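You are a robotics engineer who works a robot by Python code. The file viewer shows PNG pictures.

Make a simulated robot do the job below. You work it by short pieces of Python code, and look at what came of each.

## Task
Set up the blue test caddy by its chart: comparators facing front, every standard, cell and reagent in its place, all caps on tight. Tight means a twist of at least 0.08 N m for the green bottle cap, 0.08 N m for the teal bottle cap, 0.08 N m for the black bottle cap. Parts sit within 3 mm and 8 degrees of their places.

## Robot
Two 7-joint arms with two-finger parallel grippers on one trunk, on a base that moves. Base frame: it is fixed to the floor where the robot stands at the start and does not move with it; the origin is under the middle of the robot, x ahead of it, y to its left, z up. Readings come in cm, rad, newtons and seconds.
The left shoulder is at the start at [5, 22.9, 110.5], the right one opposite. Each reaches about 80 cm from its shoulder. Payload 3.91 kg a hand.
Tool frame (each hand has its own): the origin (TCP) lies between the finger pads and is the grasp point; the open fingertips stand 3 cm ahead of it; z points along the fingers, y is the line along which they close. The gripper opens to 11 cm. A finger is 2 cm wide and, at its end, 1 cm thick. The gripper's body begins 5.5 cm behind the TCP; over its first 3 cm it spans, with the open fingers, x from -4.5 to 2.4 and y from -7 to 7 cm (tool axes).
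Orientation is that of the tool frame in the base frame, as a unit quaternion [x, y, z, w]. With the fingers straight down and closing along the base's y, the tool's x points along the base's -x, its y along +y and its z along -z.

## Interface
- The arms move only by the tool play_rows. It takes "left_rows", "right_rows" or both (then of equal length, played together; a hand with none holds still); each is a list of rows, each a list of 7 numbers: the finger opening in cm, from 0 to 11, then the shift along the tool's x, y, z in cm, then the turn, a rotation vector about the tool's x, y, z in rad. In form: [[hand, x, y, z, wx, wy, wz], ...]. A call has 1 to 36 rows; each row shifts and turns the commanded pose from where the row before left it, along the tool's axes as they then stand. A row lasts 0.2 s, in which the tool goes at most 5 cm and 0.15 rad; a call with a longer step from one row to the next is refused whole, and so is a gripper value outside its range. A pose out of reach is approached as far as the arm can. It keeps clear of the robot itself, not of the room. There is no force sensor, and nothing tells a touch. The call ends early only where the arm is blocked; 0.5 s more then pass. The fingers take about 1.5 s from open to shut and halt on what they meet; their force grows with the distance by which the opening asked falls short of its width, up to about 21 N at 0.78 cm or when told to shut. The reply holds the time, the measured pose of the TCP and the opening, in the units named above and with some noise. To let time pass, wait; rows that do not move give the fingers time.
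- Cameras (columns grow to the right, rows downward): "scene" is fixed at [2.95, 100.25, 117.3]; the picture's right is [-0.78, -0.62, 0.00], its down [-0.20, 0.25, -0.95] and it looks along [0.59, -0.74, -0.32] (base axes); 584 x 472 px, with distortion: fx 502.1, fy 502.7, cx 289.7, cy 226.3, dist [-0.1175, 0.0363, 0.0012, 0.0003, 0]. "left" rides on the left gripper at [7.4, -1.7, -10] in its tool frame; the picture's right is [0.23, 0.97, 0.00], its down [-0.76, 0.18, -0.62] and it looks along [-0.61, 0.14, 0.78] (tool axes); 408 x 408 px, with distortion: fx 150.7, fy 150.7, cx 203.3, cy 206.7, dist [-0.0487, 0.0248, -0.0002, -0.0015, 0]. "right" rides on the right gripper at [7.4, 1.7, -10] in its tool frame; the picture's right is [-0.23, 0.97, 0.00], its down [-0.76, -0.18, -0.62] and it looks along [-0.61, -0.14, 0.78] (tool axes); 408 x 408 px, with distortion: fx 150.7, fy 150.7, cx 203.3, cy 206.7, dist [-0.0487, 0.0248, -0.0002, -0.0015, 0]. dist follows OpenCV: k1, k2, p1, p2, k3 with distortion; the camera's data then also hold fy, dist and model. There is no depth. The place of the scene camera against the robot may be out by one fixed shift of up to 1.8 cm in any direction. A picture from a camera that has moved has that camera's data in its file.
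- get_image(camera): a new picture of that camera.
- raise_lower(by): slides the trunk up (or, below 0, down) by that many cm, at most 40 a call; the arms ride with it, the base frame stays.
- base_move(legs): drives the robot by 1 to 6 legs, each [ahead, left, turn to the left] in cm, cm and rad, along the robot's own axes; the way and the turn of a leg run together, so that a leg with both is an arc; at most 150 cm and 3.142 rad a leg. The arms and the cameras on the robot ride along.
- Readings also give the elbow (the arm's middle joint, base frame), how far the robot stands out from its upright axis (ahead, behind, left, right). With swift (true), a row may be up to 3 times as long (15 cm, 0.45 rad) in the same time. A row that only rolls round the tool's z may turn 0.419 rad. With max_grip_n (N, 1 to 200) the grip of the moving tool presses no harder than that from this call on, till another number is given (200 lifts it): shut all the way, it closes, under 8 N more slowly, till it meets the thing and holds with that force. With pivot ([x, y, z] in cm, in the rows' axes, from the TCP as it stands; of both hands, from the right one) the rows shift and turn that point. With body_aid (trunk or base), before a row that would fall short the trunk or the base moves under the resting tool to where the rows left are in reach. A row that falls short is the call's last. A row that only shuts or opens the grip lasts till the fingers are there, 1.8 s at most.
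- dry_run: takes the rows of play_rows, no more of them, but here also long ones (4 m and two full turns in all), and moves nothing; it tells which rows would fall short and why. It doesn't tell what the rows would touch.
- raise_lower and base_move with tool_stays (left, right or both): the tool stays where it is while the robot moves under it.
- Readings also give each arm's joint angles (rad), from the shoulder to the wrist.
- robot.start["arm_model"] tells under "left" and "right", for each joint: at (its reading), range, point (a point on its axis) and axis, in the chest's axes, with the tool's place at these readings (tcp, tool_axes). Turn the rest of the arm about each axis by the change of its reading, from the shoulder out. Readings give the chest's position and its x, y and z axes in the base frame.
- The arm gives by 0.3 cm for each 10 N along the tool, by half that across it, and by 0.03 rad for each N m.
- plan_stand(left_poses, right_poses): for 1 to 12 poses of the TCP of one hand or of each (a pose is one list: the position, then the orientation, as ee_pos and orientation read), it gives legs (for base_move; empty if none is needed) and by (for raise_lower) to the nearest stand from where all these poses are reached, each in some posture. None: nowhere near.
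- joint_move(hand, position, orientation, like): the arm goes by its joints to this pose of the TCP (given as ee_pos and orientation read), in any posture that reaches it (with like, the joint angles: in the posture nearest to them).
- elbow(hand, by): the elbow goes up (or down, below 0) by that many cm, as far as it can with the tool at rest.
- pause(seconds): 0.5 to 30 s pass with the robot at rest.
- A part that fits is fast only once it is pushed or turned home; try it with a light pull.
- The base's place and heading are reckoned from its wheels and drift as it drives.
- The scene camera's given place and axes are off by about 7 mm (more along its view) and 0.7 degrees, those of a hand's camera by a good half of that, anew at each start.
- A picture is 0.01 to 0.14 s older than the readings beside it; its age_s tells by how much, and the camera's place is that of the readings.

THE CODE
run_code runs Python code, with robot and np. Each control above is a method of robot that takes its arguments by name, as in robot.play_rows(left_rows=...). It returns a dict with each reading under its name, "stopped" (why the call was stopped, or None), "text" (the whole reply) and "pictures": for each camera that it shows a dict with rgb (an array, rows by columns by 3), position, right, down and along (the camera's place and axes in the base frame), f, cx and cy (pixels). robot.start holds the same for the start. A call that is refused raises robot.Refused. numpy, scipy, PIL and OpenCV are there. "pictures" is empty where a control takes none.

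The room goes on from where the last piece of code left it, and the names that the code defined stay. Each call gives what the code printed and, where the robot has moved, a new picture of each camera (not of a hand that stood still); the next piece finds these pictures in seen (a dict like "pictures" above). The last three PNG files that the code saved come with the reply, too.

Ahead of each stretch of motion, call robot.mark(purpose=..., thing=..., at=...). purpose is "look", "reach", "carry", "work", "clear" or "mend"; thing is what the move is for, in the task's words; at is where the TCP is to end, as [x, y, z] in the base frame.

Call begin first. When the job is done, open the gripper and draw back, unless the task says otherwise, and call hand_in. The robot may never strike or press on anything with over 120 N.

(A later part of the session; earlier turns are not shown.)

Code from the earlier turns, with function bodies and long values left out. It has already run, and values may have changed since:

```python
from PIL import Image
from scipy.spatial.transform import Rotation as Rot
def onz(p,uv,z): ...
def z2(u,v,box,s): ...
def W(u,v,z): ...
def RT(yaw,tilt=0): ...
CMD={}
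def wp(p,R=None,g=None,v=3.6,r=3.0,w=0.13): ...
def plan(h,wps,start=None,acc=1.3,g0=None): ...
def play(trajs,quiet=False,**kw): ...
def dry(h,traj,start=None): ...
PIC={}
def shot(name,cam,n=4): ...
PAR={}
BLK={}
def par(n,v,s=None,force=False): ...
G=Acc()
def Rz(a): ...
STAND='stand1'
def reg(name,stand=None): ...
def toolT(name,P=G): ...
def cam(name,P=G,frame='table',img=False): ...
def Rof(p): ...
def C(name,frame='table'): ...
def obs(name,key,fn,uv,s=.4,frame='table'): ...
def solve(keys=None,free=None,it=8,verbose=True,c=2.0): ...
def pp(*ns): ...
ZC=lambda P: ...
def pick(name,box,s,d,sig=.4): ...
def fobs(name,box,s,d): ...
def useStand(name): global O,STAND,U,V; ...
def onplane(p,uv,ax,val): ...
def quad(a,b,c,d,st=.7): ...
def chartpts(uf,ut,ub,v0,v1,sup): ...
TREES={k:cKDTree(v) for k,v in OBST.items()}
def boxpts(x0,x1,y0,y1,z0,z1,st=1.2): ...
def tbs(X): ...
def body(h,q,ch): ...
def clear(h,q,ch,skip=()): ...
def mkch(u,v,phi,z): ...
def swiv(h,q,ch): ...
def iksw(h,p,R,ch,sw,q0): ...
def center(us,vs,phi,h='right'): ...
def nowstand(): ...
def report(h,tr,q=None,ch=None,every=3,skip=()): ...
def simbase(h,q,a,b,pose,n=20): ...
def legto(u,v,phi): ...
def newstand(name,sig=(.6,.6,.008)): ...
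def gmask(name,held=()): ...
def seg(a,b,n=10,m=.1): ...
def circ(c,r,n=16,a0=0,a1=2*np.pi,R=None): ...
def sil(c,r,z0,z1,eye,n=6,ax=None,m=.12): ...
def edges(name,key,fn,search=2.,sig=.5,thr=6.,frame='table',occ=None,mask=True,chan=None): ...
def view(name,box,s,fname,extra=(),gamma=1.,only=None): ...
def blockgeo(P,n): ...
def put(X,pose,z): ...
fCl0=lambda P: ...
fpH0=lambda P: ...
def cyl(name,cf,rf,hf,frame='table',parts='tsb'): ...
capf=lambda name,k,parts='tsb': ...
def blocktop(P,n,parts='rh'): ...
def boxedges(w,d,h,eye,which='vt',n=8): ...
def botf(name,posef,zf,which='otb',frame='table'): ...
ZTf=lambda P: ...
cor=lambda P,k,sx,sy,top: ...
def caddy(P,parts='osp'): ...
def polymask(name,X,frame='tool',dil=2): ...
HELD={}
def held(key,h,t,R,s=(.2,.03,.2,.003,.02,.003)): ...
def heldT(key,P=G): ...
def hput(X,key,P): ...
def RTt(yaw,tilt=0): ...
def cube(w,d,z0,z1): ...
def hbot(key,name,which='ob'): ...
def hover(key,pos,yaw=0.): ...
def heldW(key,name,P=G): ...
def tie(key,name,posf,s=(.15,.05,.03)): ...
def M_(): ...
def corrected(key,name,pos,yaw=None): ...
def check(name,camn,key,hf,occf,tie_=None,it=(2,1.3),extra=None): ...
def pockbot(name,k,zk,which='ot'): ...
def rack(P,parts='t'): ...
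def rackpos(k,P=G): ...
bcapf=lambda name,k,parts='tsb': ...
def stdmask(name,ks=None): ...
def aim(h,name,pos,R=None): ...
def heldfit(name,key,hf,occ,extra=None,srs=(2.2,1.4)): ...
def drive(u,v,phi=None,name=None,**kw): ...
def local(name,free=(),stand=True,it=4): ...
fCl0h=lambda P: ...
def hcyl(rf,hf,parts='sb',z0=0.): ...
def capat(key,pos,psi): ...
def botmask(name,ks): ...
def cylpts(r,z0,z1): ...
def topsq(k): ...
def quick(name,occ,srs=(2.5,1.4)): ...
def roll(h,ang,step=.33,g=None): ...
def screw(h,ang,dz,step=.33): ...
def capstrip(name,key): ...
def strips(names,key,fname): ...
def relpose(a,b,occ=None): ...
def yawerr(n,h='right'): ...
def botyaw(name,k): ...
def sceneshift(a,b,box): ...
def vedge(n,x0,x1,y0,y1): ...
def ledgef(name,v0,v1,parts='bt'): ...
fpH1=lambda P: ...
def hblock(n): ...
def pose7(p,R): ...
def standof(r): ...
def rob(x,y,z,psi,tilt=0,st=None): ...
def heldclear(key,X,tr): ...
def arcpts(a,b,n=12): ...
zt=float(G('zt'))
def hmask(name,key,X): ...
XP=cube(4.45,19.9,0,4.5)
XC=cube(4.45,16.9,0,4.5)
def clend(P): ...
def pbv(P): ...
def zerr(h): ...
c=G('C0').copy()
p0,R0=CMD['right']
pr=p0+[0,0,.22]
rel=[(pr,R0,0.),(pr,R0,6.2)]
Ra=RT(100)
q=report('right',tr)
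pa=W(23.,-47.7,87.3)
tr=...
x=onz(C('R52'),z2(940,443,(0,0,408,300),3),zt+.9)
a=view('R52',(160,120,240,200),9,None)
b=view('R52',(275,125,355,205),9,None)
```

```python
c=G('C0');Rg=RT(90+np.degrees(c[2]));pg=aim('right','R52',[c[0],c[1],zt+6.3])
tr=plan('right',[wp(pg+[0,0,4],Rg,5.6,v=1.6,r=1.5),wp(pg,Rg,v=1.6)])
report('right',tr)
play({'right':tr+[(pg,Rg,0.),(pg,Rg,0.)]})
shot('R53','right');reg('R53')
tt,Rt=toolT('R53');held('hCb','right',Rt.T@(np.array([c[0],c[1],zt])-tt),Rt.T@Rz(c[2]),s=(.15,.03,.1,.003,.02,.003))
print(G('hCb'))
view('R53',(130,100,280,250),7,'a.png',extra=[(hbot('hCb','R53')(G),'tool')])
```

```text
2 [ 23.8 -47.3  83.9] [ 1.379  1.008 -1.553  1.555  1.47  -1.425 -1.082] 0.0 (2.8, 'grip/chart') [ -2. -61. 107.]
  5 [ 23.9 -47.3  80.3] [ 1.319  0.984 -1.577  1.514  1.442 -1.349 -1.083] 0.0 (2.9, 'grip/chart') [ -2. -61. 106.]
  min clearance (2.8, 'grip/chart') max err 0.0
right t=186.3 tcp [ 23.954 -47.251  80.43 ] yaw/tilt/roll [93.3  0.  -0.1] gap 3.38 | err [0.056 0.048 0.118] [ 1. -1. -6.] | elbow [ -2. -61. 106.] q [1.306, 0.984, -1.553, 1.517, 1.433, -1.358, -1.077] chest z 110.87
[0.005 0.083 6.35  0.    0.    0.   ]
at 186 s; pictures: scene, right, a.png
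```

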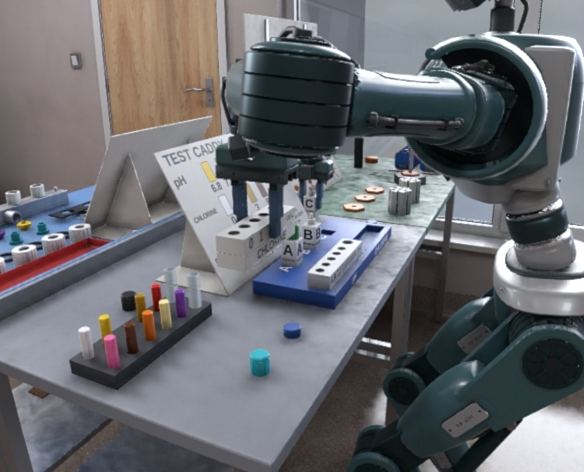

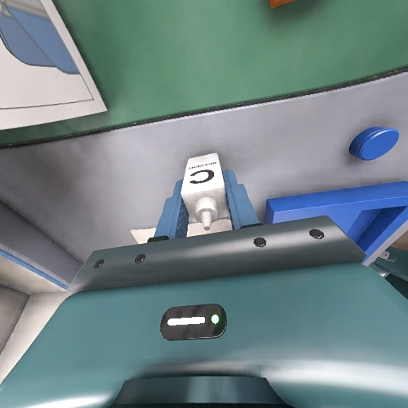

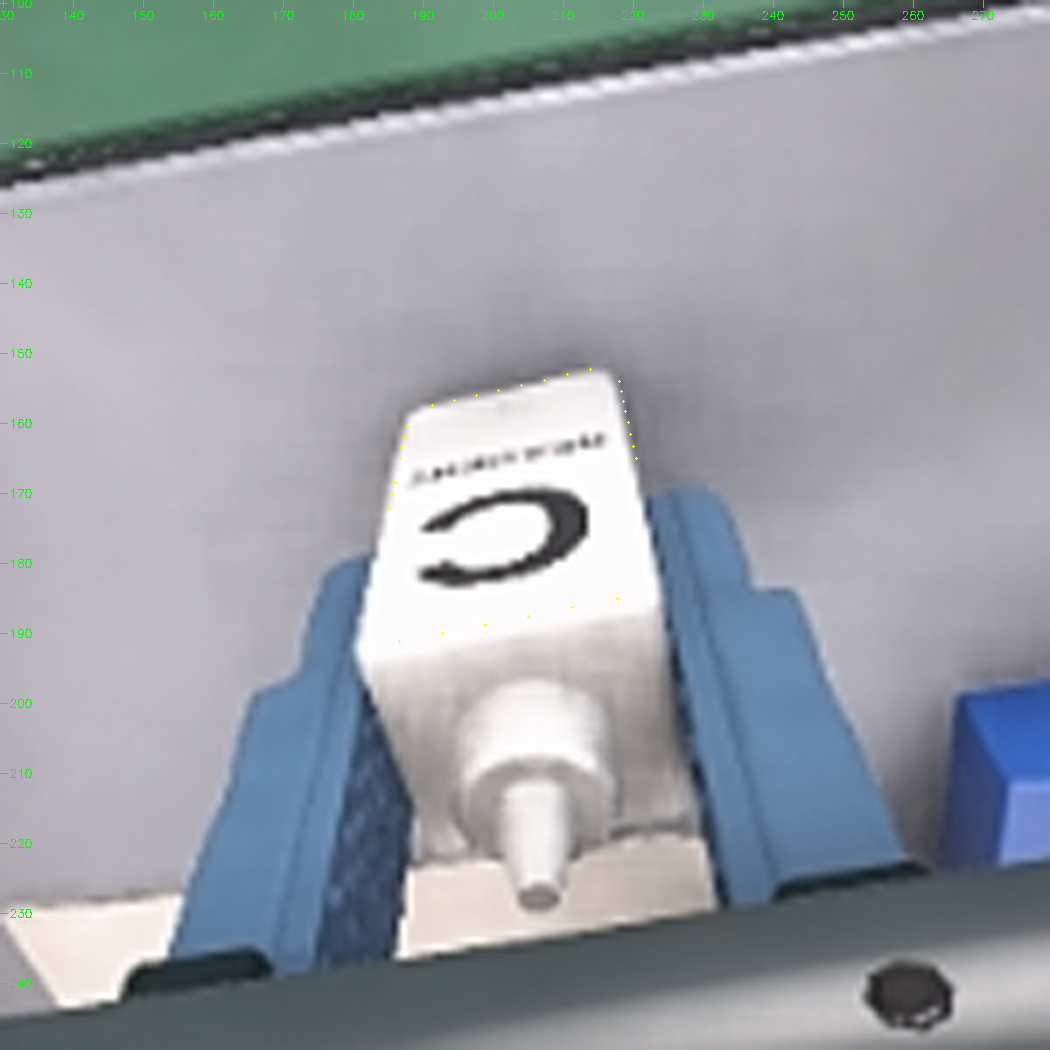

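```python
Rh=np.round(HELD['hCb'][1]);print(Rh);held('hCb','right',[0.0,0.,6.33],Rh,s=(.15,.03,.1,.003,.02,.003))
for sr in (2,1.3):
    edges('R53','hCb',hbot('hCb','R53'),sr,frame='tool',mask=False);solve(['R53:hCb'],free=['hCb'],it=3,verbose=False)
pp('hCb')
pk=G('pock');PC=np.array([pk[0],pk[3]])
p,R=hover('hCb',[*PC,ZC(G)+1.3],0.);p0,R0=CMD['right']
tr=plan('right',[wp(p0+[0,0,4.5],R0,0.,v=2,r=2.5),wp(W(14.5,-43,86),R,r=4),wp(p+[0,0,1],R,r=1),wp(p,R,v=1.5)])
report('right',tr);print(heldclear('hCb',boxpts(-1.7,1.7,-1.7,1.7,0,7),tr))
robot.mark(purpose='carry',thing='reagent bottle C',at=[float(x) for x in hover('hCb',[*PC,75.25],0.)[0]])
play({'right':tr+[tr[-1]]*2})
shot('R54','right');reg('R54');PAR['n_R54']['s'][:3]=.1
XB=np.r_[cube(3.45,3.45,0,7),cube(1.7,1.7,7,9.4)]
occ=hmask('R54','hCb',XB)|botmask('R54',['A1','B1'])|polymask('R54',put(XP,G('pH2'),75.25),'table',2)
heldfit('R54','hCb',hbot,occ)
view('R54',(100,20,350,260),5,'a.png')
```

```text
[[-0. -1. -0.]
 [-1.  0. -0.]
 [ 0.  0. -1.]]
hCb          [-0.013  0.006  6.34   0.    -0.001  0.   ] +- [0.035 0.014 0.083 0.003 0.016 0.003]
  2 [ 23.2 -47.   84.4] [ 1.371  1.023 -1.528  1.592  1.463 -1.445 -1.05 ] 0.0 (2.6, 'grip/chart') [ -3. -62. 107.]
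  5 [ 15.2 -42.2  85.9] [ 1.371  1.141 -1.532  1.991  1.435 -1.475 -0.715] 0.0 (7.0, 'grip/chart') [ -6. -64. 108.]
  8 [ 13.4 -32.5  85.6] [ 1.366  0.907 -1.545  2.072  1.395 -1.514 -0.396] 0.0 (8.4, 'grip/chart') [  0. -59. 107.]
  10 [ 13.2 -30.9  84.6] [ 1.348  0.856 -1.559  2.062  1.367 -1.503 -0.352] 0.0 (8.0, 'grip/chart') [  1. -58. 106.]
  min clearance (2.4, 'grip/chart') max err 0.0
(4.6, 'chart')
right t=189.1 tcp [ 13.2   -30.858  84.758] yaw/tilt/roll [89.9  0.1 -0.1] gap 3.38 | err [0.022 0.057 0.168] [ 3. -1. -2.] | elbow [  1. -58. 106.] q [1.381, 0.855, -1.583, 2.066, 1.386, -1.492, -0.344] chest z 110.58
held base [ 13.197 -30.934  78.426] [-1.31  -0.073 -0.212] pose fix [ 0.002 -0.048 -0.053] ZC 76.93860050345805
at 189 s; pictures: scene, right, a.png
```

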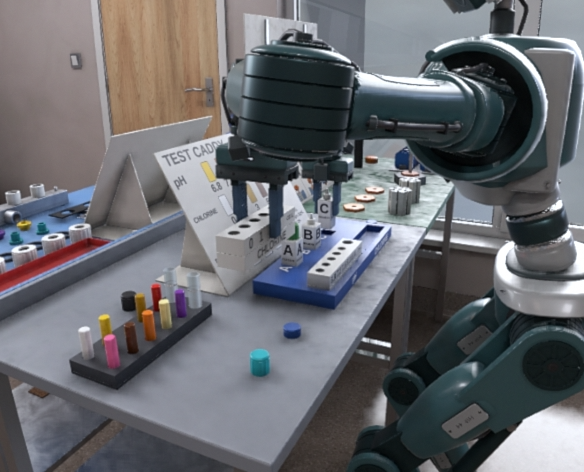

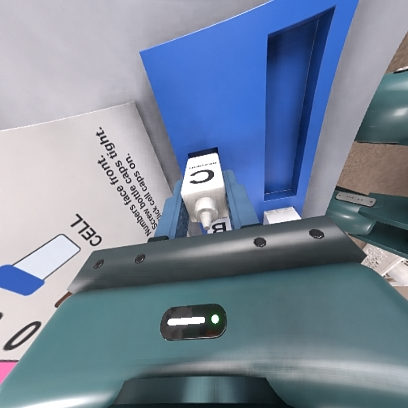

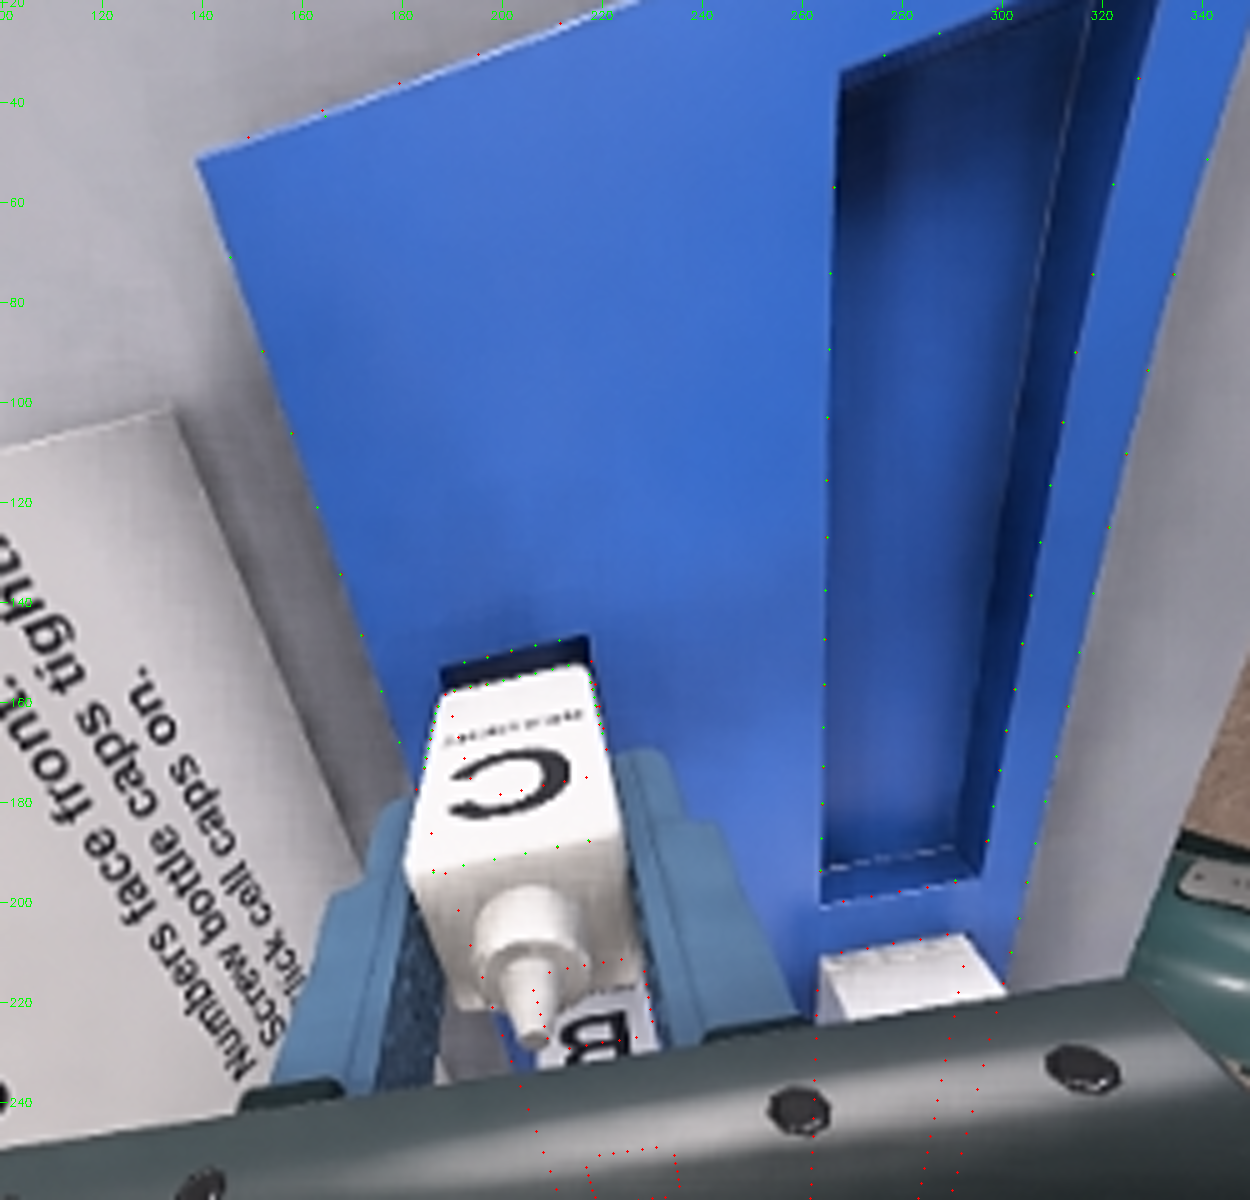

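```python
pk=G('pock');PC=np.array([pk[0],pk[3]])
p1,R1=corrected('hCb','R54',[*PC,ZC(G)+.5]);p2=p1-[0,0,1.0]
play({'right':plan('right',[wp(p1,R1,v=.7,r=.3),wp(p2,R1,v=.5)])})
if zerr('right')<.27:
    p3=p1-[0,0,ZC(G)+.5-75.25+.12]
    play({'right':plan('right',[wp(p3,R1,v=.6)])+[(p3,R1,0.)]*2})
    shot('R55','right');reg('R55');PAR['n_R55']['s'][:3]=.1
    occ=hmask('R55','hCb',XB)|botmask('R55',['A1','B1'])|polymask('R55',put(XP,G('pH2'),75.25),'table',2)
    quick('R55',occ);b,Rb=heldW('hCb','R55');print(b)
    view('R55',(100,20,350,260),5,'a.png',extra=[(hbot('hCb','R55')(G),'tool')])
```

```text
right t=190.2 tcp [ 13.138 -30.877  82.658] yaw/tilt/roll [89.8  0.  -0. ] gap 3.38 | err [-0.009  0.025  0.055] [ 2.  0. -3.] | elbow [  1. -58. 106.] q [1.34, 0.852, -1.604, 2.049, 1.339, -1.457, -0.349] chest z 110.58
right t=191.3 tcp [ 13.14  -30.852  81.557] yaw/tilt/roll [89.9  0.1 -0.1] gap 3.38 | err [-0.006  0.051  0.262] [ 3. -0. -1.] | elbow [  1. -58. 105.] q [1.319, 0.845, -1.614, 2.035, 1.316, -1.438, -0.353] chest z 110.59
[ 13.18  -30.955  75.291]
at 191 s; pictures: scene, right, a.png
```

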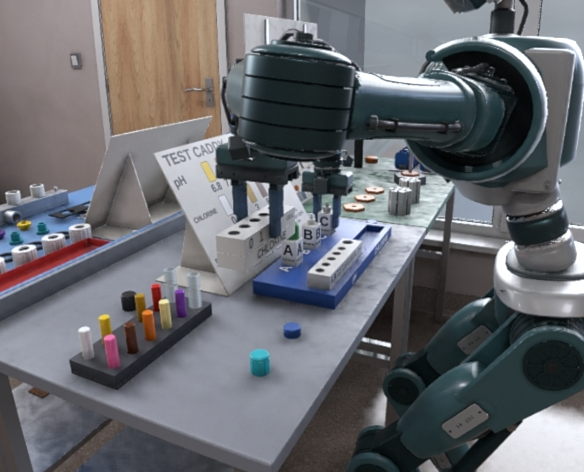

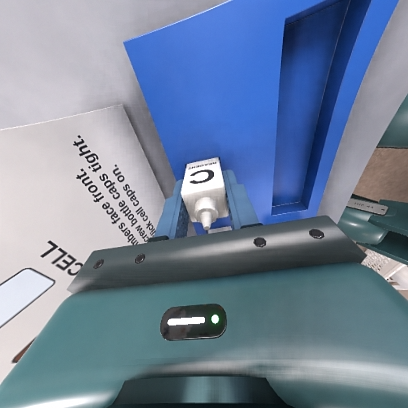

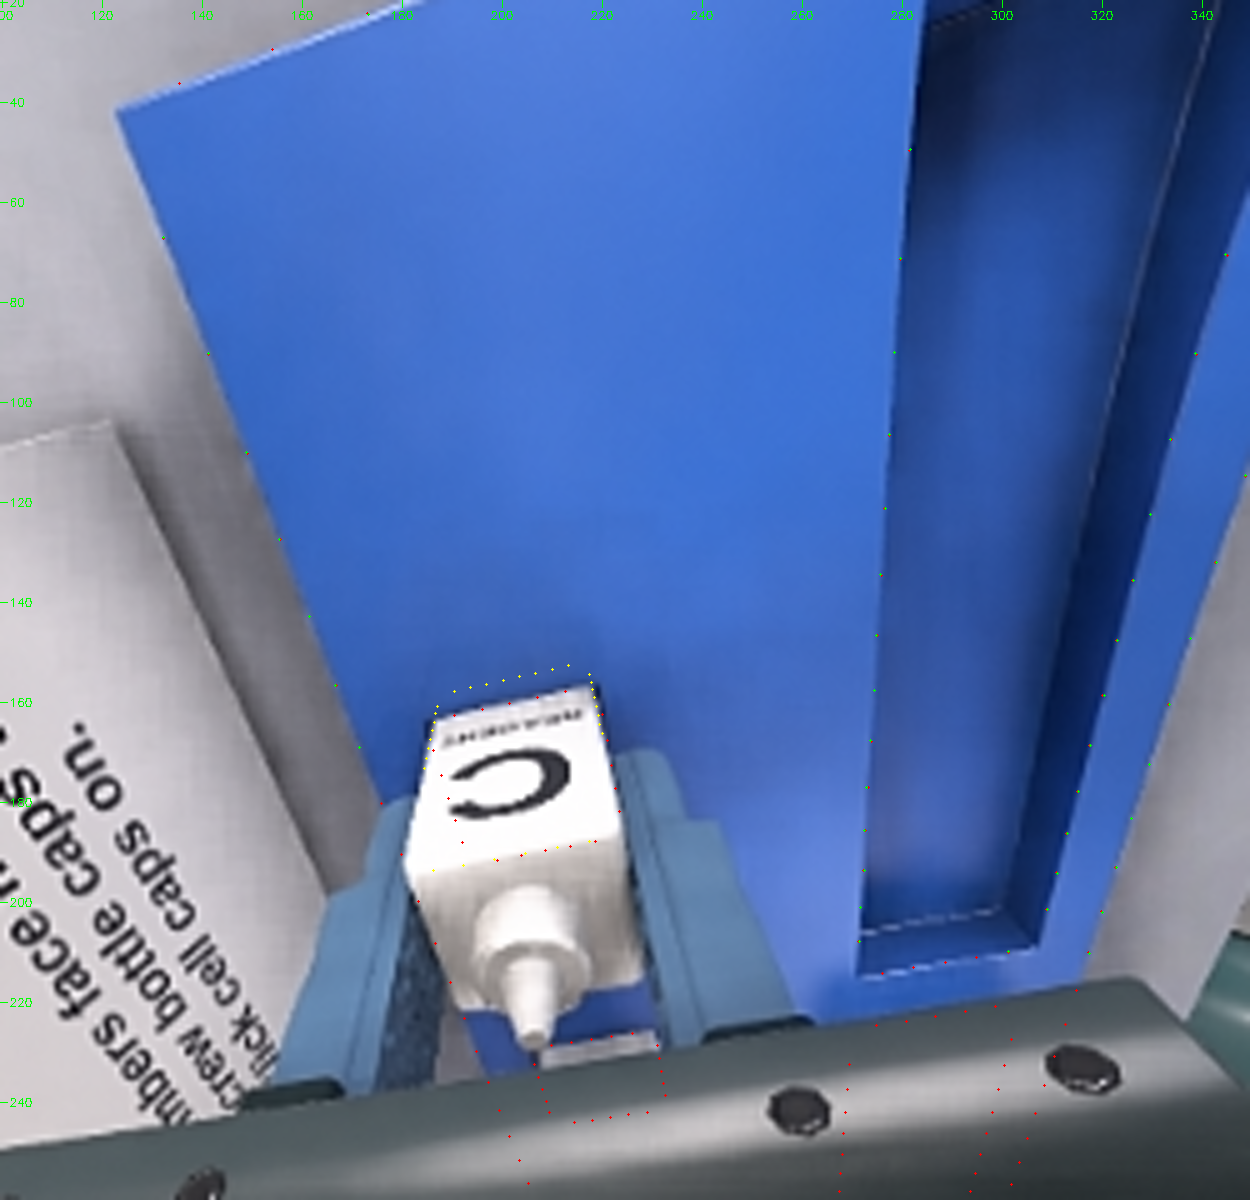

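```python
par('C1',[13.18,-30.95,0.],[.08,.08,.03])
print('post',onz(C('S17'),(413,172),74.1))
p0,R0=CMD['right'];pr=p0+[0,0,.2];c=G('blue20')
pa=W(c[0],c[1],zt+3.25+3.5);Ra=RT(90)
tr=plan('right',[wp(pr+[0,0,7.5],R0,5.4,v=3,r=2.5),wp(W(8,-45,88),Ra,r=4),wp(pa,Ra,v=2.5)],start=(pr,R0),g0=5.4)
report('right',tr,every=1)
robot.mark(purpose='clear',thing='reagent bottle C',at=[float(x) for x in pr+[0,0,7]])
play({'right':[(pr,R0,0.),(pr,R0,5.4)]+tr[:3]},quiet=True)
robot.mark(purpose='reach',thing='blue cell cap',at=[float(x) for x in W(c[0],c[1],zt+3.25)])
play({'right':tr[3:]+[tr[-1]]*2})
shot('R56','right');reg('R56');PAR['n_R56']['s'][:3]=.1
for sr in (2.5,1.3):
    print(edges('R56','cad',caddy,min(sr,2),thr=8),edges('R56','blue2',bcapf('R56','blue20'),sr));local('R56',free=['blue20'])
solve(it=3);useStand(STAND);pp('blue20','bcap','n_R56')
view('R56',(130,100,280,250),7,'a.png')
```

```text
post [   9.781 -117.21    74.1  ]
  0 [ 13.1 -30.9  82.1] [ 1.328  0.848 -1.61   2.041  1.326 -1.449 -0.353] 0.0 (6.8, 'grip/chart') [  1. -58. 105.]
  1 [ 13.1 -30.9  83.9] [ 1.36   0.855 -1.588  2.058  1.365 -1.481 -0.35 ] 0.0 (7.7, 'grip/chart') [  1. -58. 106.]
  2 [ 13.1 -30.9  86.6] [ 1.409  0.862 -1.554  2.078  1.427 -1.531 -0.346] 0.0 (9.1, 'grip/chart') [  1. -58. 107.]
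  3 [ 12.6 -32.4  88.8] [ 1.447  0.921 -1.526  2.117  1.479 -1.565 -0.369] 0.0 (10.6, 'grip/chart') [ -0. -60. 108.]
  4 [ 11.4 -35.6  88.7] [ 1.44   1.042 -1.526  2.171  1.477 -1.552 -0.436] 0.0 (11.6, 'grip/chart') [ -3. -62. 108.]
  5 [ 10.2 -38.8  88.4] [ 1.43   1.164 -1.528  2.211  1.474 -1.535 -0.518] 0.0 (12.5, 'grip/chart') [ -6. -64. 109.]
  6 [  9.1 -42.1  88.2] [ 1.42   1.286 -1.532  2.237  1.472 -1.514 -0.612] 0.0 (13.4, 'grip/chart') [-10. -65. 109.]
  7 [  8.1 -44.5  87.1] [ 1.394  1.374 -1.549  2.244  1.448 -1.474 -0.689] 0.0 (13.7, 'grip/chart') [-12. -66. 109.]
  8 [  7.5 -45.9  85.3] [ 1.355  1.417 -1.579  2.237  1.407 -1.418 -0.733] 0.0 (13.4, 'grip/chart') [-14. -67. 109.]
  9 [  7.1 -46.7  83. ] [ 1.311  1.432 -1.615  2.22   1.357 -1.354 -0.753] 0.0 (12.8, 'grip/chart') [-14. -67. 109.]
  10 [  6.9 -47.3  81.4] [ 1.278  1.439 -1.641  2.203  1.321 -1.306 -0.765] 0.0 (12.4, 'grip/chart') [-15. -67. 109.]
  11 [  6.8 -47.5  80.8] [ 1.268  1.44  -1.65   2.197  1.309 -1.29  -0.769] 0.0 (12.2, 'grip/chart') [-15. -67. 109.]
  min clearance (6.8, 'grip/chart') max err 0.0
right t=195.2 tcp [  6.753 -47.582  80.81 ] yaw/tilt/roll [90.   0.1 -0. ] gap 5.35 | err [-0.016 -0.115 -0.02 ] [ 1. -0. -1.] | elbow [-14. -67. 109.] q [1.218, 1.44, -1.607, 2.197, 1.3, -1.286, -0.768] chest z 110.86
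5 27
5 28
rms 0.66 worst [('S0:cFLb', 2.2), ('L0:cFRt', 2.0), ('S0:sB0', 2.0), ('R2:cBLb', 1.9), ('R13:rFLt', 1.9), ('R13:cFLb', 1.8), ('R47:red', 1.7), ('S0:cBLb', 1.6)]
blue20       [  6.754 -47.478] +- [0.043 0.051]
bcap         [1.412 1.394] +- [0.01  0.037]
n_R56        [ 0.023  0.17  -0.005  0.    -0.     0.   ] +- [0.047 0.052 0.064 0.001 0.001 0.001]
at 195 s; pictures: scene, right, a.png
```

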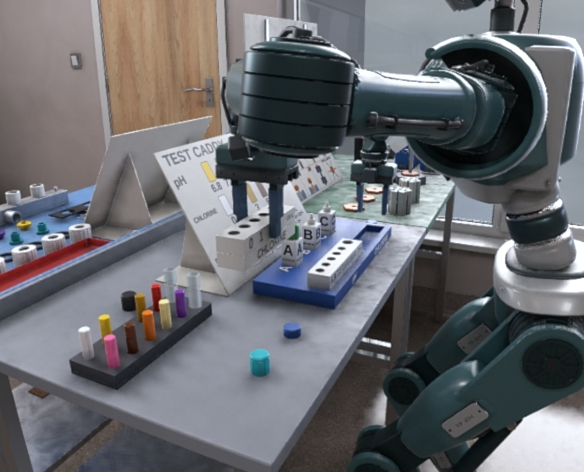

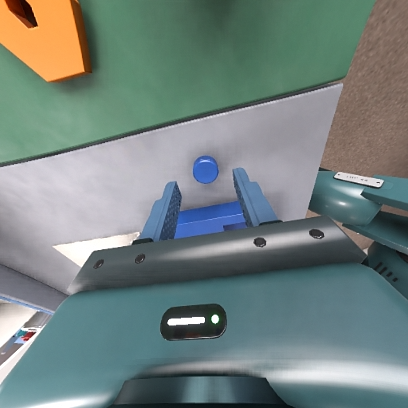

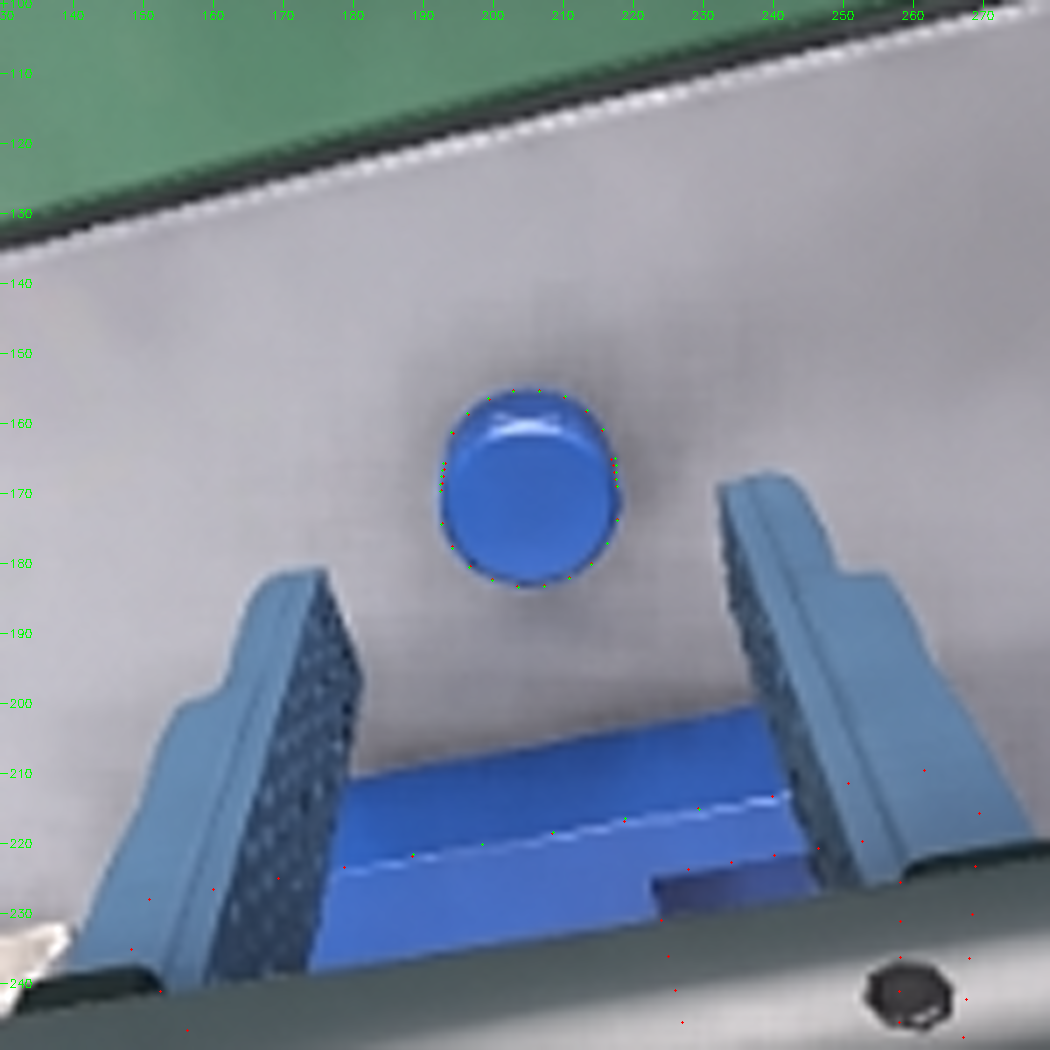

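```python
c=G('blue20');pg=aim('right','R56',[c[0],c[1],zt+3.22])
tr=plan('right',[wp(pg,Ra,4.6,v=1.2)])
play({'right':tr+[(pg,Ra,0.),(pg,Ra,0.)]})
shot('R57','right');reg('R57');PAR['n_R57']['s'][:3]=.1
for sr in (2.5,1.3):
    edges('R57','cad',caddy,min(sr,2),thr=8);edges('R57','blue2',bcapf('R57','blue20'),sr);local('R57')
tt,Rt=toolT('R57');print(tt);held('hb2','right',Rt.T@(np.array([c[0],c[1],zt])-tt),np.diag([1.,-1,-1]),s=(.1,.03,.06,.005,.01,.003));print(G('hb2'))
view('R57',(150,120,270,240),8,'a.png')
```

```text
right t=197.2 tcp [  6.821 -47.495  77.457] yaw/tilt/roll [89.8 -0.1  0. ] gap 2.78 | err [0.074 0.038 0.131] [-1.  0. -2.] | elbow [-14. -67. 108.] q [1.148, 1.396, -1.644, 2.142, 1.229, -1.206, -0.752] chest z 110.86
[  6.761 -47.424  77.436]
[0.051 0.005 3.356 0.    0.    0.   ]
at 197 s; pictures: scene, right, a.png
```

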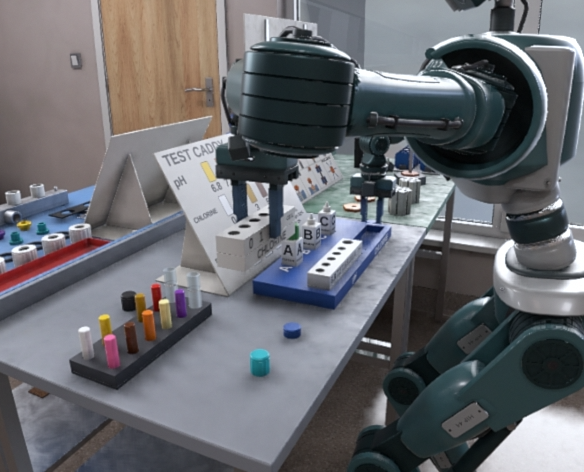

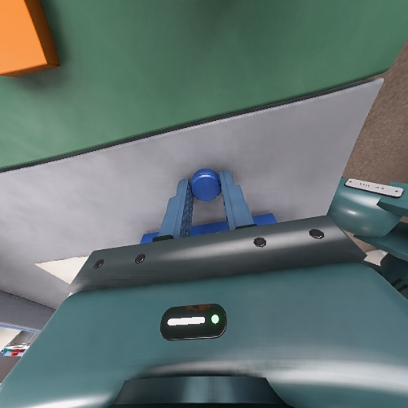

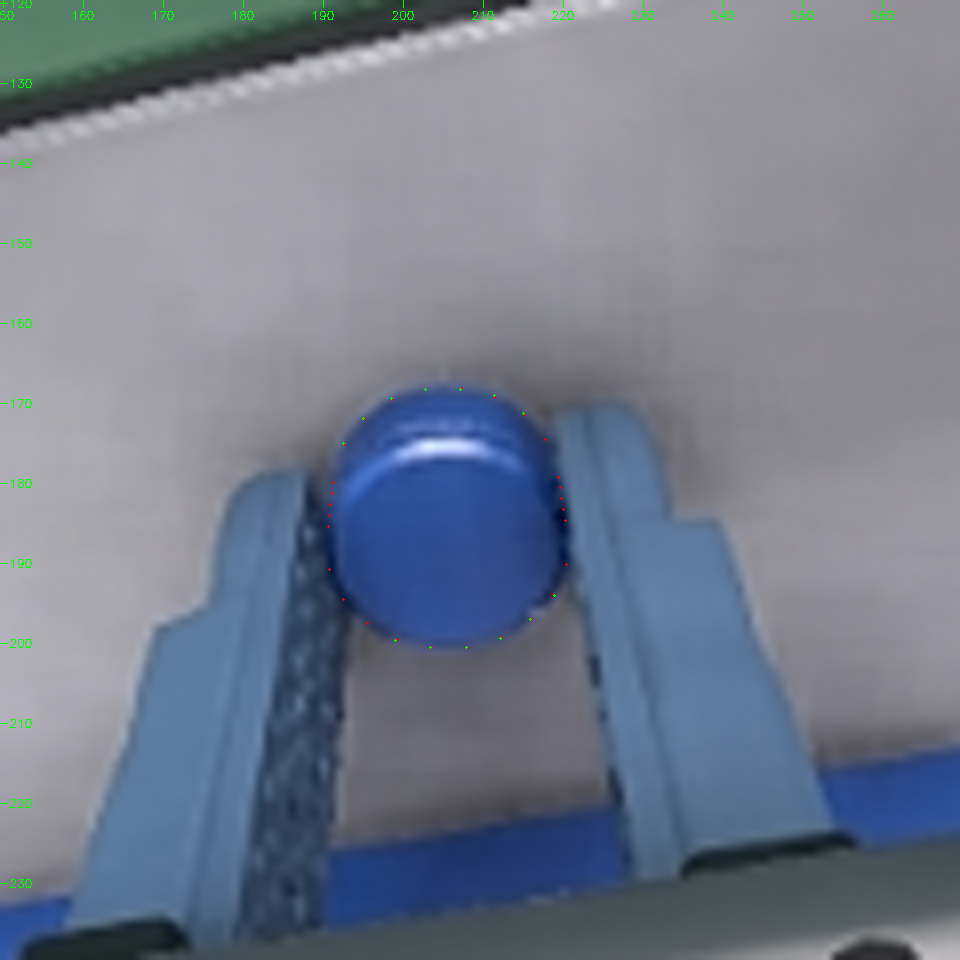

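```python
p0,R0=CMD['right'];ppark=W(7,-56,90)
trR=plan('right',[wp(p0+[0,0,5],R0,0.,v=2.5,r=3),wp(ppark,R0)])
report('right',trR)
sl=G('slot');CL=np.array([(sl[0]+sl[1])/2,sl[4]-(sl[2]-sl[3]-3.0)/2]);print(CL)
p,R=hover('hC',[*CL,ZC(G)+1.5],0.)
trL=plan('left',[wp(W(3.7,-28,89),R,0.,r=4),wp(p+[0,0,2],R,r=1.5,v=2.5),wp(p,R,v=1.5)])
report('left',trL);print(dry('left',trL))
```

```text
2 [  6.8 -48.   81.9] [ 1.229  1.461 -1.581  2.205  1.328 -1.314 -0.789] 0.0 (12.9, 'grip/chart') [-15. -67. 109.]
  5 [  6.9 -54.3  88.4] [ 1.344  1.626 -1.473  2.139  1.512 -1.456 -1.048] 0.0 (18.5, 'grip/chart') [-20. -67. 111.]
  7 [  7. -56.  90.] [ 1.37   1.654 -1.445  2.104  1.547 -1.498 -1.113] 0.0 (20.1, 'grip/chart') [-21. -67. 111.]
  min clearance (10.9, 'grip/chart') max err 0.0
[  3.683 -31.959]
  2 [ 6.9  8.3 94.2] [ 1.854  1.08  -1.788  2.335  1.688 -1.501 -0.334] 0.0 (18.3, 'grip/chart') [ -5.  36. 115.]
  5 [ 6.  -1.9 92.7] [ 1.8    0.688 -1.771  2.287  1.669 -1.415 -0.   ] 0.0 (18.3, 'grip/chart') [  4.  28. 116.]
  8 [  5.1 -12.2  91.3] [ 1.749  0.307 -1.75   2.109  1.655 -1.377  0.203] 0.0 (18.4, 'grip/chart') [  9.  17. 116.]
  11 [  4.2 -22.4  89.8] [ 1.7   -0.037 -1.738  1.826  1.656 -1.373  0.267] 0.0 (18.4, 'grip/chart') [ 10.   6. 115.]
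  14 [  3.7 -30.3  87.1] [ 1.631 -0.294 -1.768  1.527  1.641 -1.359  0.229] 0.0 (17.5, 'grip/chart') [  9.  -1. 112.]
  17 [  3.7 -31.9  83.7] [ 1.565 -0.359 -1.83   1.43   1.604 -1.316  0.206] 0.0 (15.8, 'grip/chart') [  8.  -3. 110.]
  min clearance (15.8, 'grip/chart') max err 0.0
every row is in reach
at 197 s; pictures: scene
```

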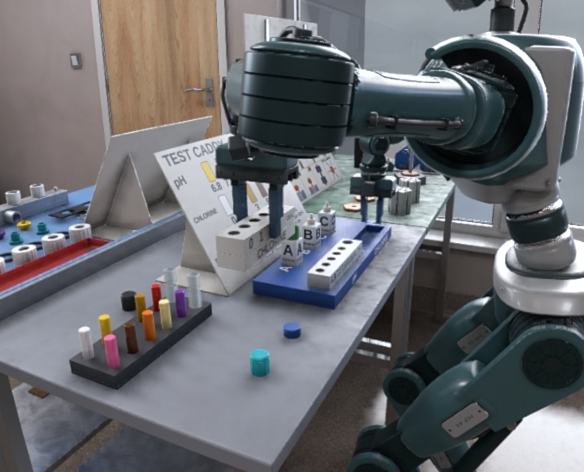

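```python
robot.mark(purpose='carry',thing='blue cell cap',at=[float(x) for x in ppark])
play({'right':trR})
robot.mark(purpose='carry',thing='chlorine comparator',at=[float(x) for x in hover('hC',[*CL,75.25],0.)[0]])
play({'left':trL+[trL[-1]]*2})
shot('L8','left');reg('L8');PAR['n_L8']['s'][:3]=.15
occ=hmask('L8','hC',XC)|botmask('L8',['A1','B1','C1'])|polymask('L8',put(XP,G('pH2'),75.25),'table',2)
view('L8',(60,0,408,270),4,'a.png',extra=[(caddy(G),'table'),(put(blocktop(G,5),G('pH2'),75.25),'table'),(hblock(4)('hC','L8')(G),'tool')])
```

```text
right t=199.4 tcp [  6.954 -55.925  90.046] yaw/tilt/roll [89.8 -0.1  0. ] gap 2.78 | err [-0.046  0.075  0.046] [-1.  0. -2.] | elbow [-21. -67. 111.] q [1.332, 1.653, -1.391, 2.105, 1.559, -1.511, -1.11] chest z 110.34
left t=203.5 tcp [  3.632 -31.9    83.673] yaw/tilt/roll [-90.1  -0.2   0.1] gap 4.4 | err [-0.07   0.028 -0.021] [ 5. -3.  1.] | elbow [  8.  -3. 110.] q [1.559, -0.361, -1.826, 1.426, 1.595, -1.325, 0.208] chest z 110.89
at 204 s; pictures: scene, right, left, a.png
```

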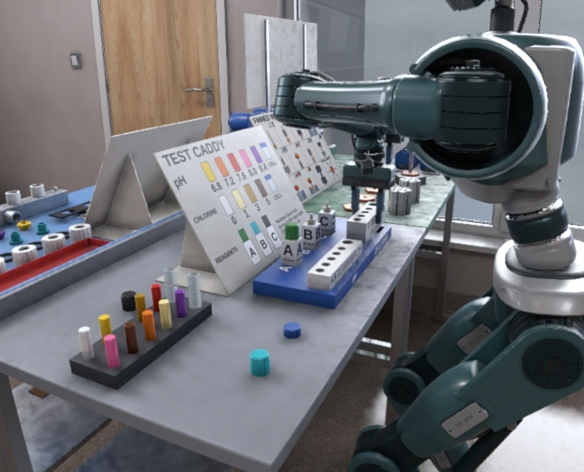

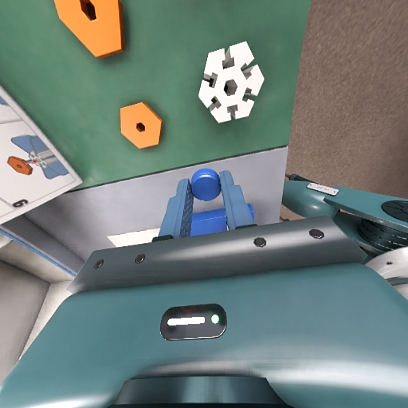

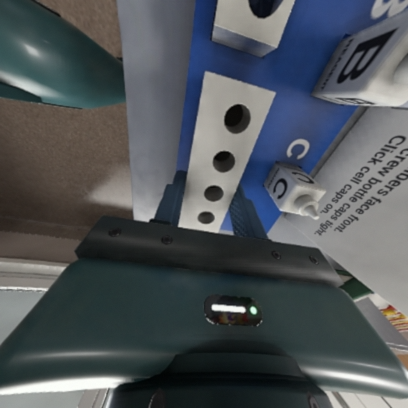

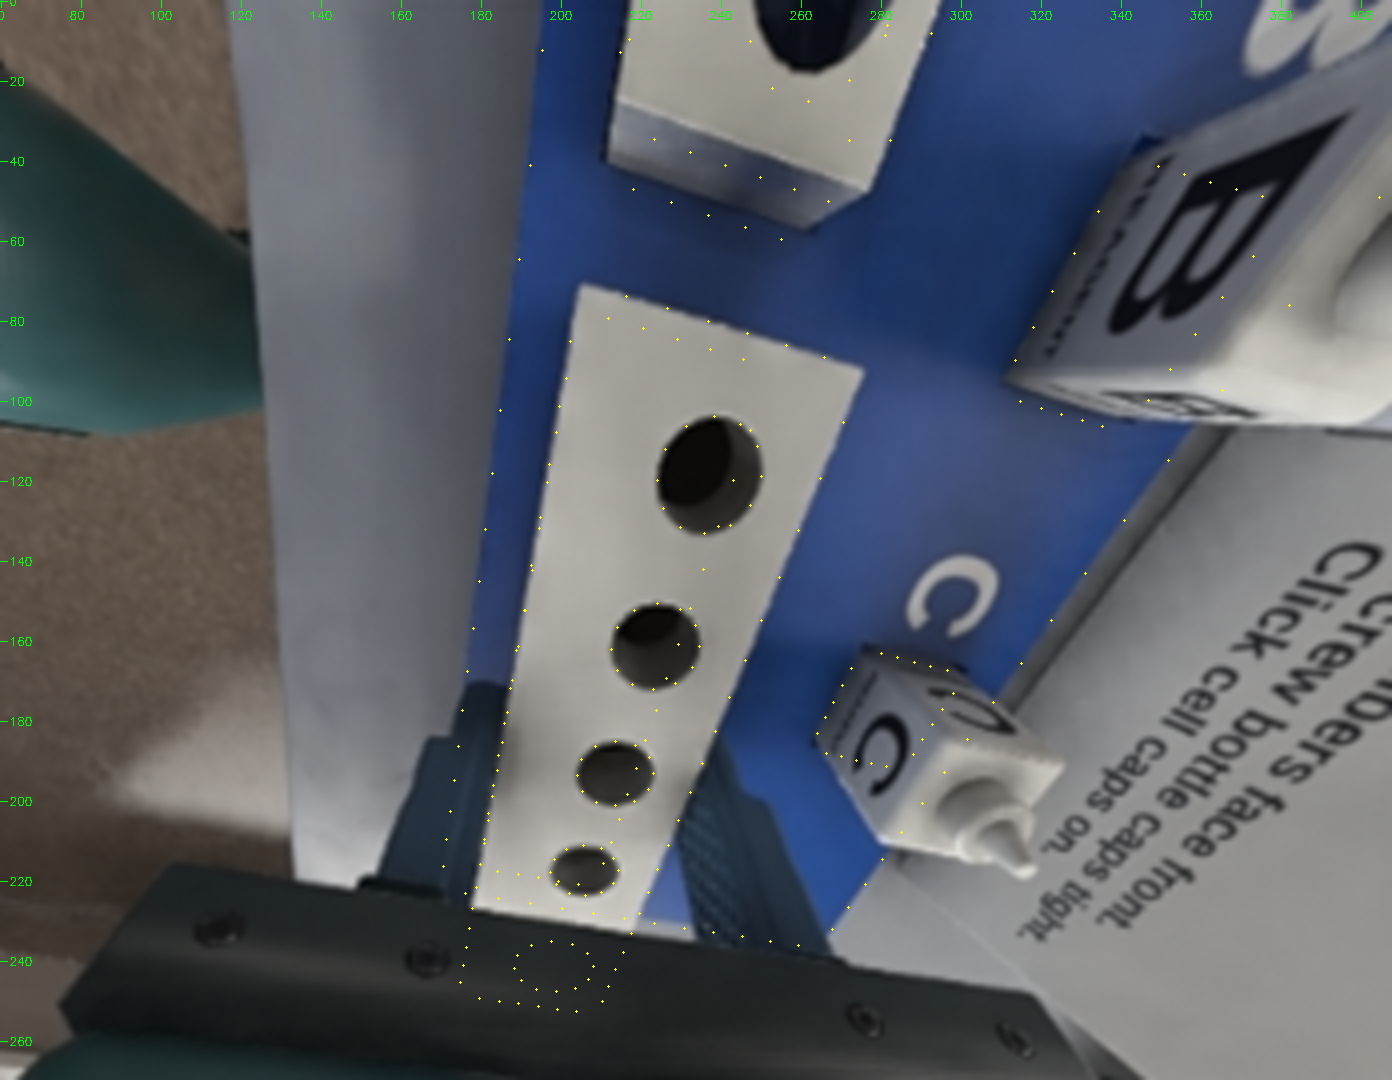

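```python
pHtop=lambda P:put(blocktop(P,5),P('pH2'),P('zfl'))
PAR['n_L8']['s'][:3]=.25;PAR['n_L8']['v'][1]=-.25
for sr in (4,2.5,1.4):
    print(edges('L8','cad',caddy,min(sr,2.5),occ=occ,thr=5),edges('L8','pH',pHtop,sr,thr=5),edges('L8','hC',hblock(4)('hC','L8'),1.4,frame='tool',thr=5))
    solve([k for k in BLK if k.startswith('L8:')],free=['n_L8','pH2','hC'],it=4,verbose=False)
solve(it=3);useStand(STAND);pp('n_L8','pH2','hC','he_left','stand9');b,Rb=heldW('hC','L8');print(b,np.degrees(Rot.from_matrix(Rb).as_rotvec()))
view('L8',(150,0,408,240),5,'a.png',gamma=.7)
```

```text
0 10 69
0 10 69
0 10 69
rms 0.66 worst [('S0:cFLb', 2.2), ('L0:cFRt', 2.0), ('S0:sB0', 2.0), ('R2:cBLb', 1.9), ('R13:rFLt', 1.9), ('R13:cFLb', 1.8), ('R47:red', 1.7), ('S0:cBLb', 1.6)]
n_L8         [ 0.076 -0.184 -0.076 -0.     0.    -0.   ] +- [0.097 0.095 0.171 0.001 0.001 0.001]
pH2          [  3.702 -11.406   0.001] +- [0.076 0.076 0.004]
hC           [-0.028 -0.009  5.259  0.     0.    -0.001] +- [0.031 0.021 0.05  0.003 0.004 0.002]
he_left      [ 0.117 -0.417 -0.501  0.001 -0.004  0.004] +- [0.039 0.03  0.048 0.001 0.001 0.001]
stand9       [46.465 34.472  0.268] +- [0.034 0.04  0.001]
[  3.713 -32.098  78.338] [ 0.284 -0.216  0.067]
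at 204 s; pictures: a.png
```

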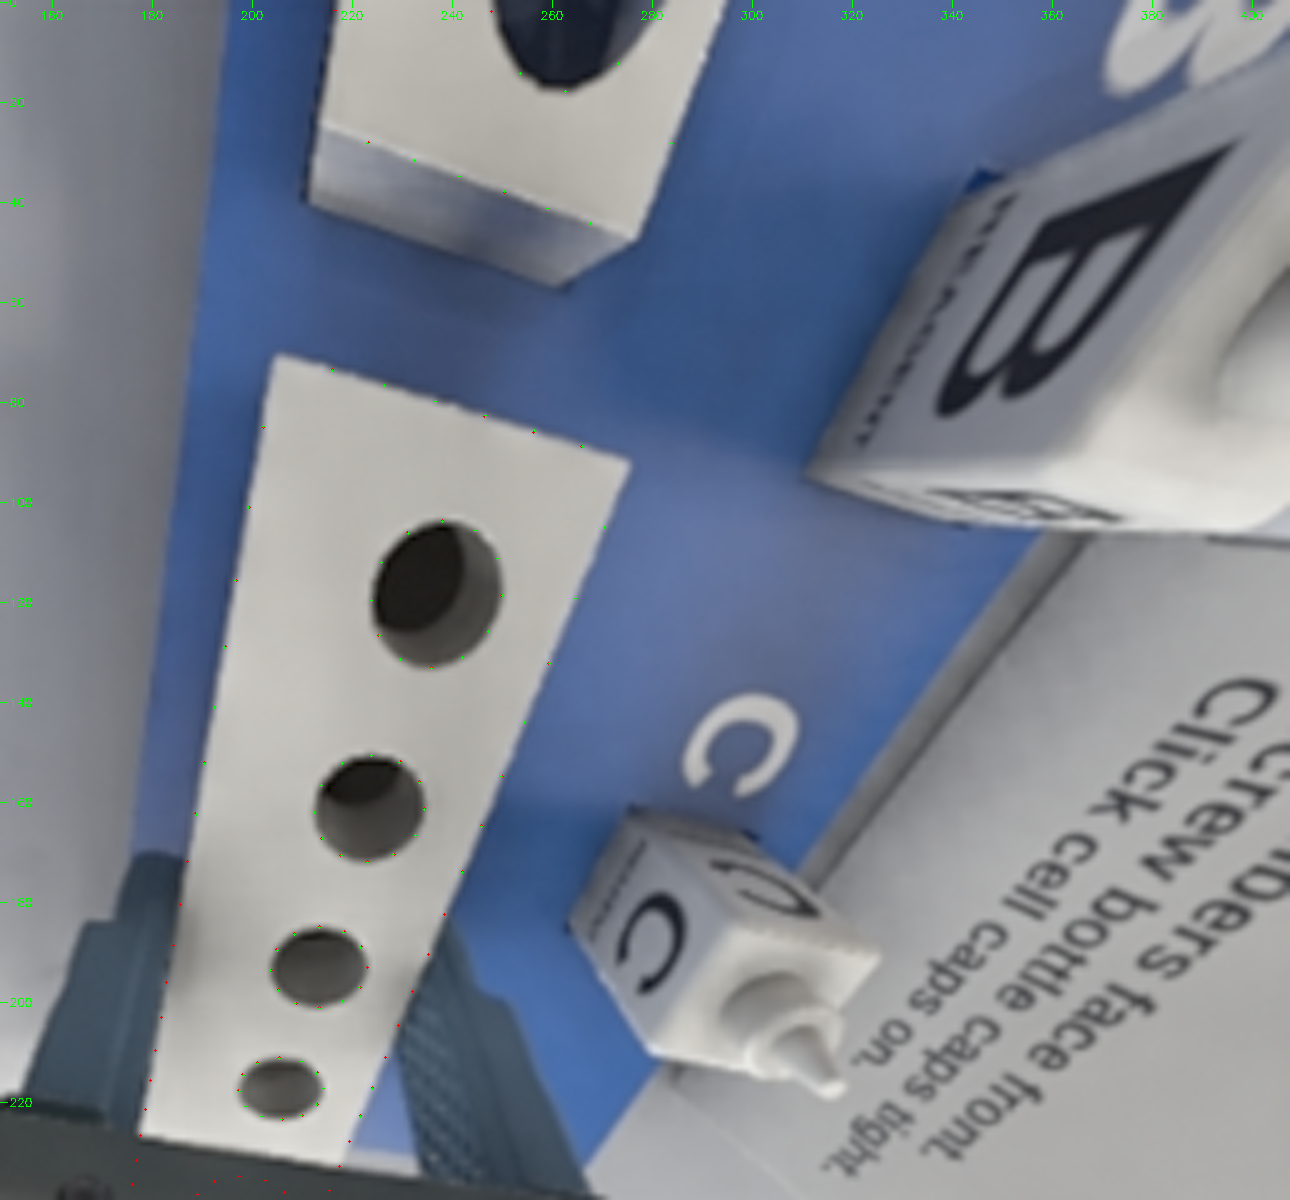

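```python
def vmask(name,X,dil=2):
    c=cam(name);cc=(X-c['position'])@c['R'];X=X[(cc[:,2]>.5)&(np.hypot(cc[:,0],cc[:,1])<2.2*cc[:,2])]
    return polymask(name,X,'table',dil) if len(X)>2 else np.zeros(PIC[name]['rgb'].shape[:2],np.uint8)
BP={5:boxpts(-2.2,2.2,-9.9,9.9,1.7,4.47,.6),4:boxpts(-2.2,2.2,-8.4,8.4,1.7,4.47,.6)}
def blkmask(name,k,n): return vmask(name,put(BP[n],G(k),G('zfl')))
BB=boxpts(-1.7,1.7,-1.7,1.7,1.7,7,.6);BT=boxpts(-1.2,1.2,-1.2,1.2,7,9.9,.6)
def botmask(name,ks):
    m=0
    for k in ks: m=m|vmask(name,put(BB,G(k),G('zfl')))|vmask(name,put(BT,G(k),G('zfl')))
    return m
occ=hmask('L8','hC',XC)|botmask('L8',['A1','B1','C1'])|blkmask('L8','pH2',5)
def pockdark(k,side):
    def f(P):
        pk=P('pock');z=ZC(P);w=pk[4]/2;return seg([pk[0]-w,pk[1+k]+side*w,z],[pk[0]+w,pk[1+k]+side*w,z],10,.05)
    return f
for sr in (2.5,1.4):
    print(edges('L8','cad',caddy,sr,occ=occ,thr=4),edges('L8','pH',pHtop,sr,thr=5),edges('L8','C1',botf('L8',lambda P:P('C1'),lambda P:P('zfl'),'T'),sr,thr=5))
    solve([k for k in BLK if k.startswith('L8:')],free=['n_L8','pH2','hC','C1'],it=4,verbose=False)
solve(it=3);useStand(STAND);pp('n_L8','pH2','hC','he_left','stand9','C1');b,Rb=heldW('hC','L8');print(b,np.degrees(Rot.from_matrix(Rb).as_rotvec()))
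view('L8',(150,0,408,240),5,'a.png',gamma=.7)
```

```text
19 10 11
16 10 11
rms 0.66 worst [('S0:cFLb', 2.2), ('L0:cFRt', 2.0), ('S0:sB0', 2.0), ('R2:cBLb', 1.9), ('R13:rFLt', 1.9), ('R13:cFLb', 1.8), ('R47:red', 1.7), ('S0:cBLb', 1.6)]
n_L8         [ 0.071 -0.22  -0.029 -0.     0.    -0.   ] +- [0.038 0.072 0.048 0.001 0.001 0.001]
pH2          [  3.71  -11.422   0.001] +- [0.04  0.061 0.004]
hC           [-0.028 -0.009  5.244  0.     0.    -0.001] +- [0.031 0.021 0.049 0.003 0.004 0.002]
he_left      [ 0.118 -0.417 -0.515  0.001 -0.004  0.004] +- [0.038 0.03  0.047 0.001 0.001 0.001]
stand9       [46.465 34.472  0.268] +- [0.034 0.04  0.001]
C1           [ 13.108 -30.931  -0.007] +- [0.054 0.061 0.021]
[  3.707 -32.135  78.399] [ 0.276 -0.211  0.072]
at 204 s; pictures: a.png
```

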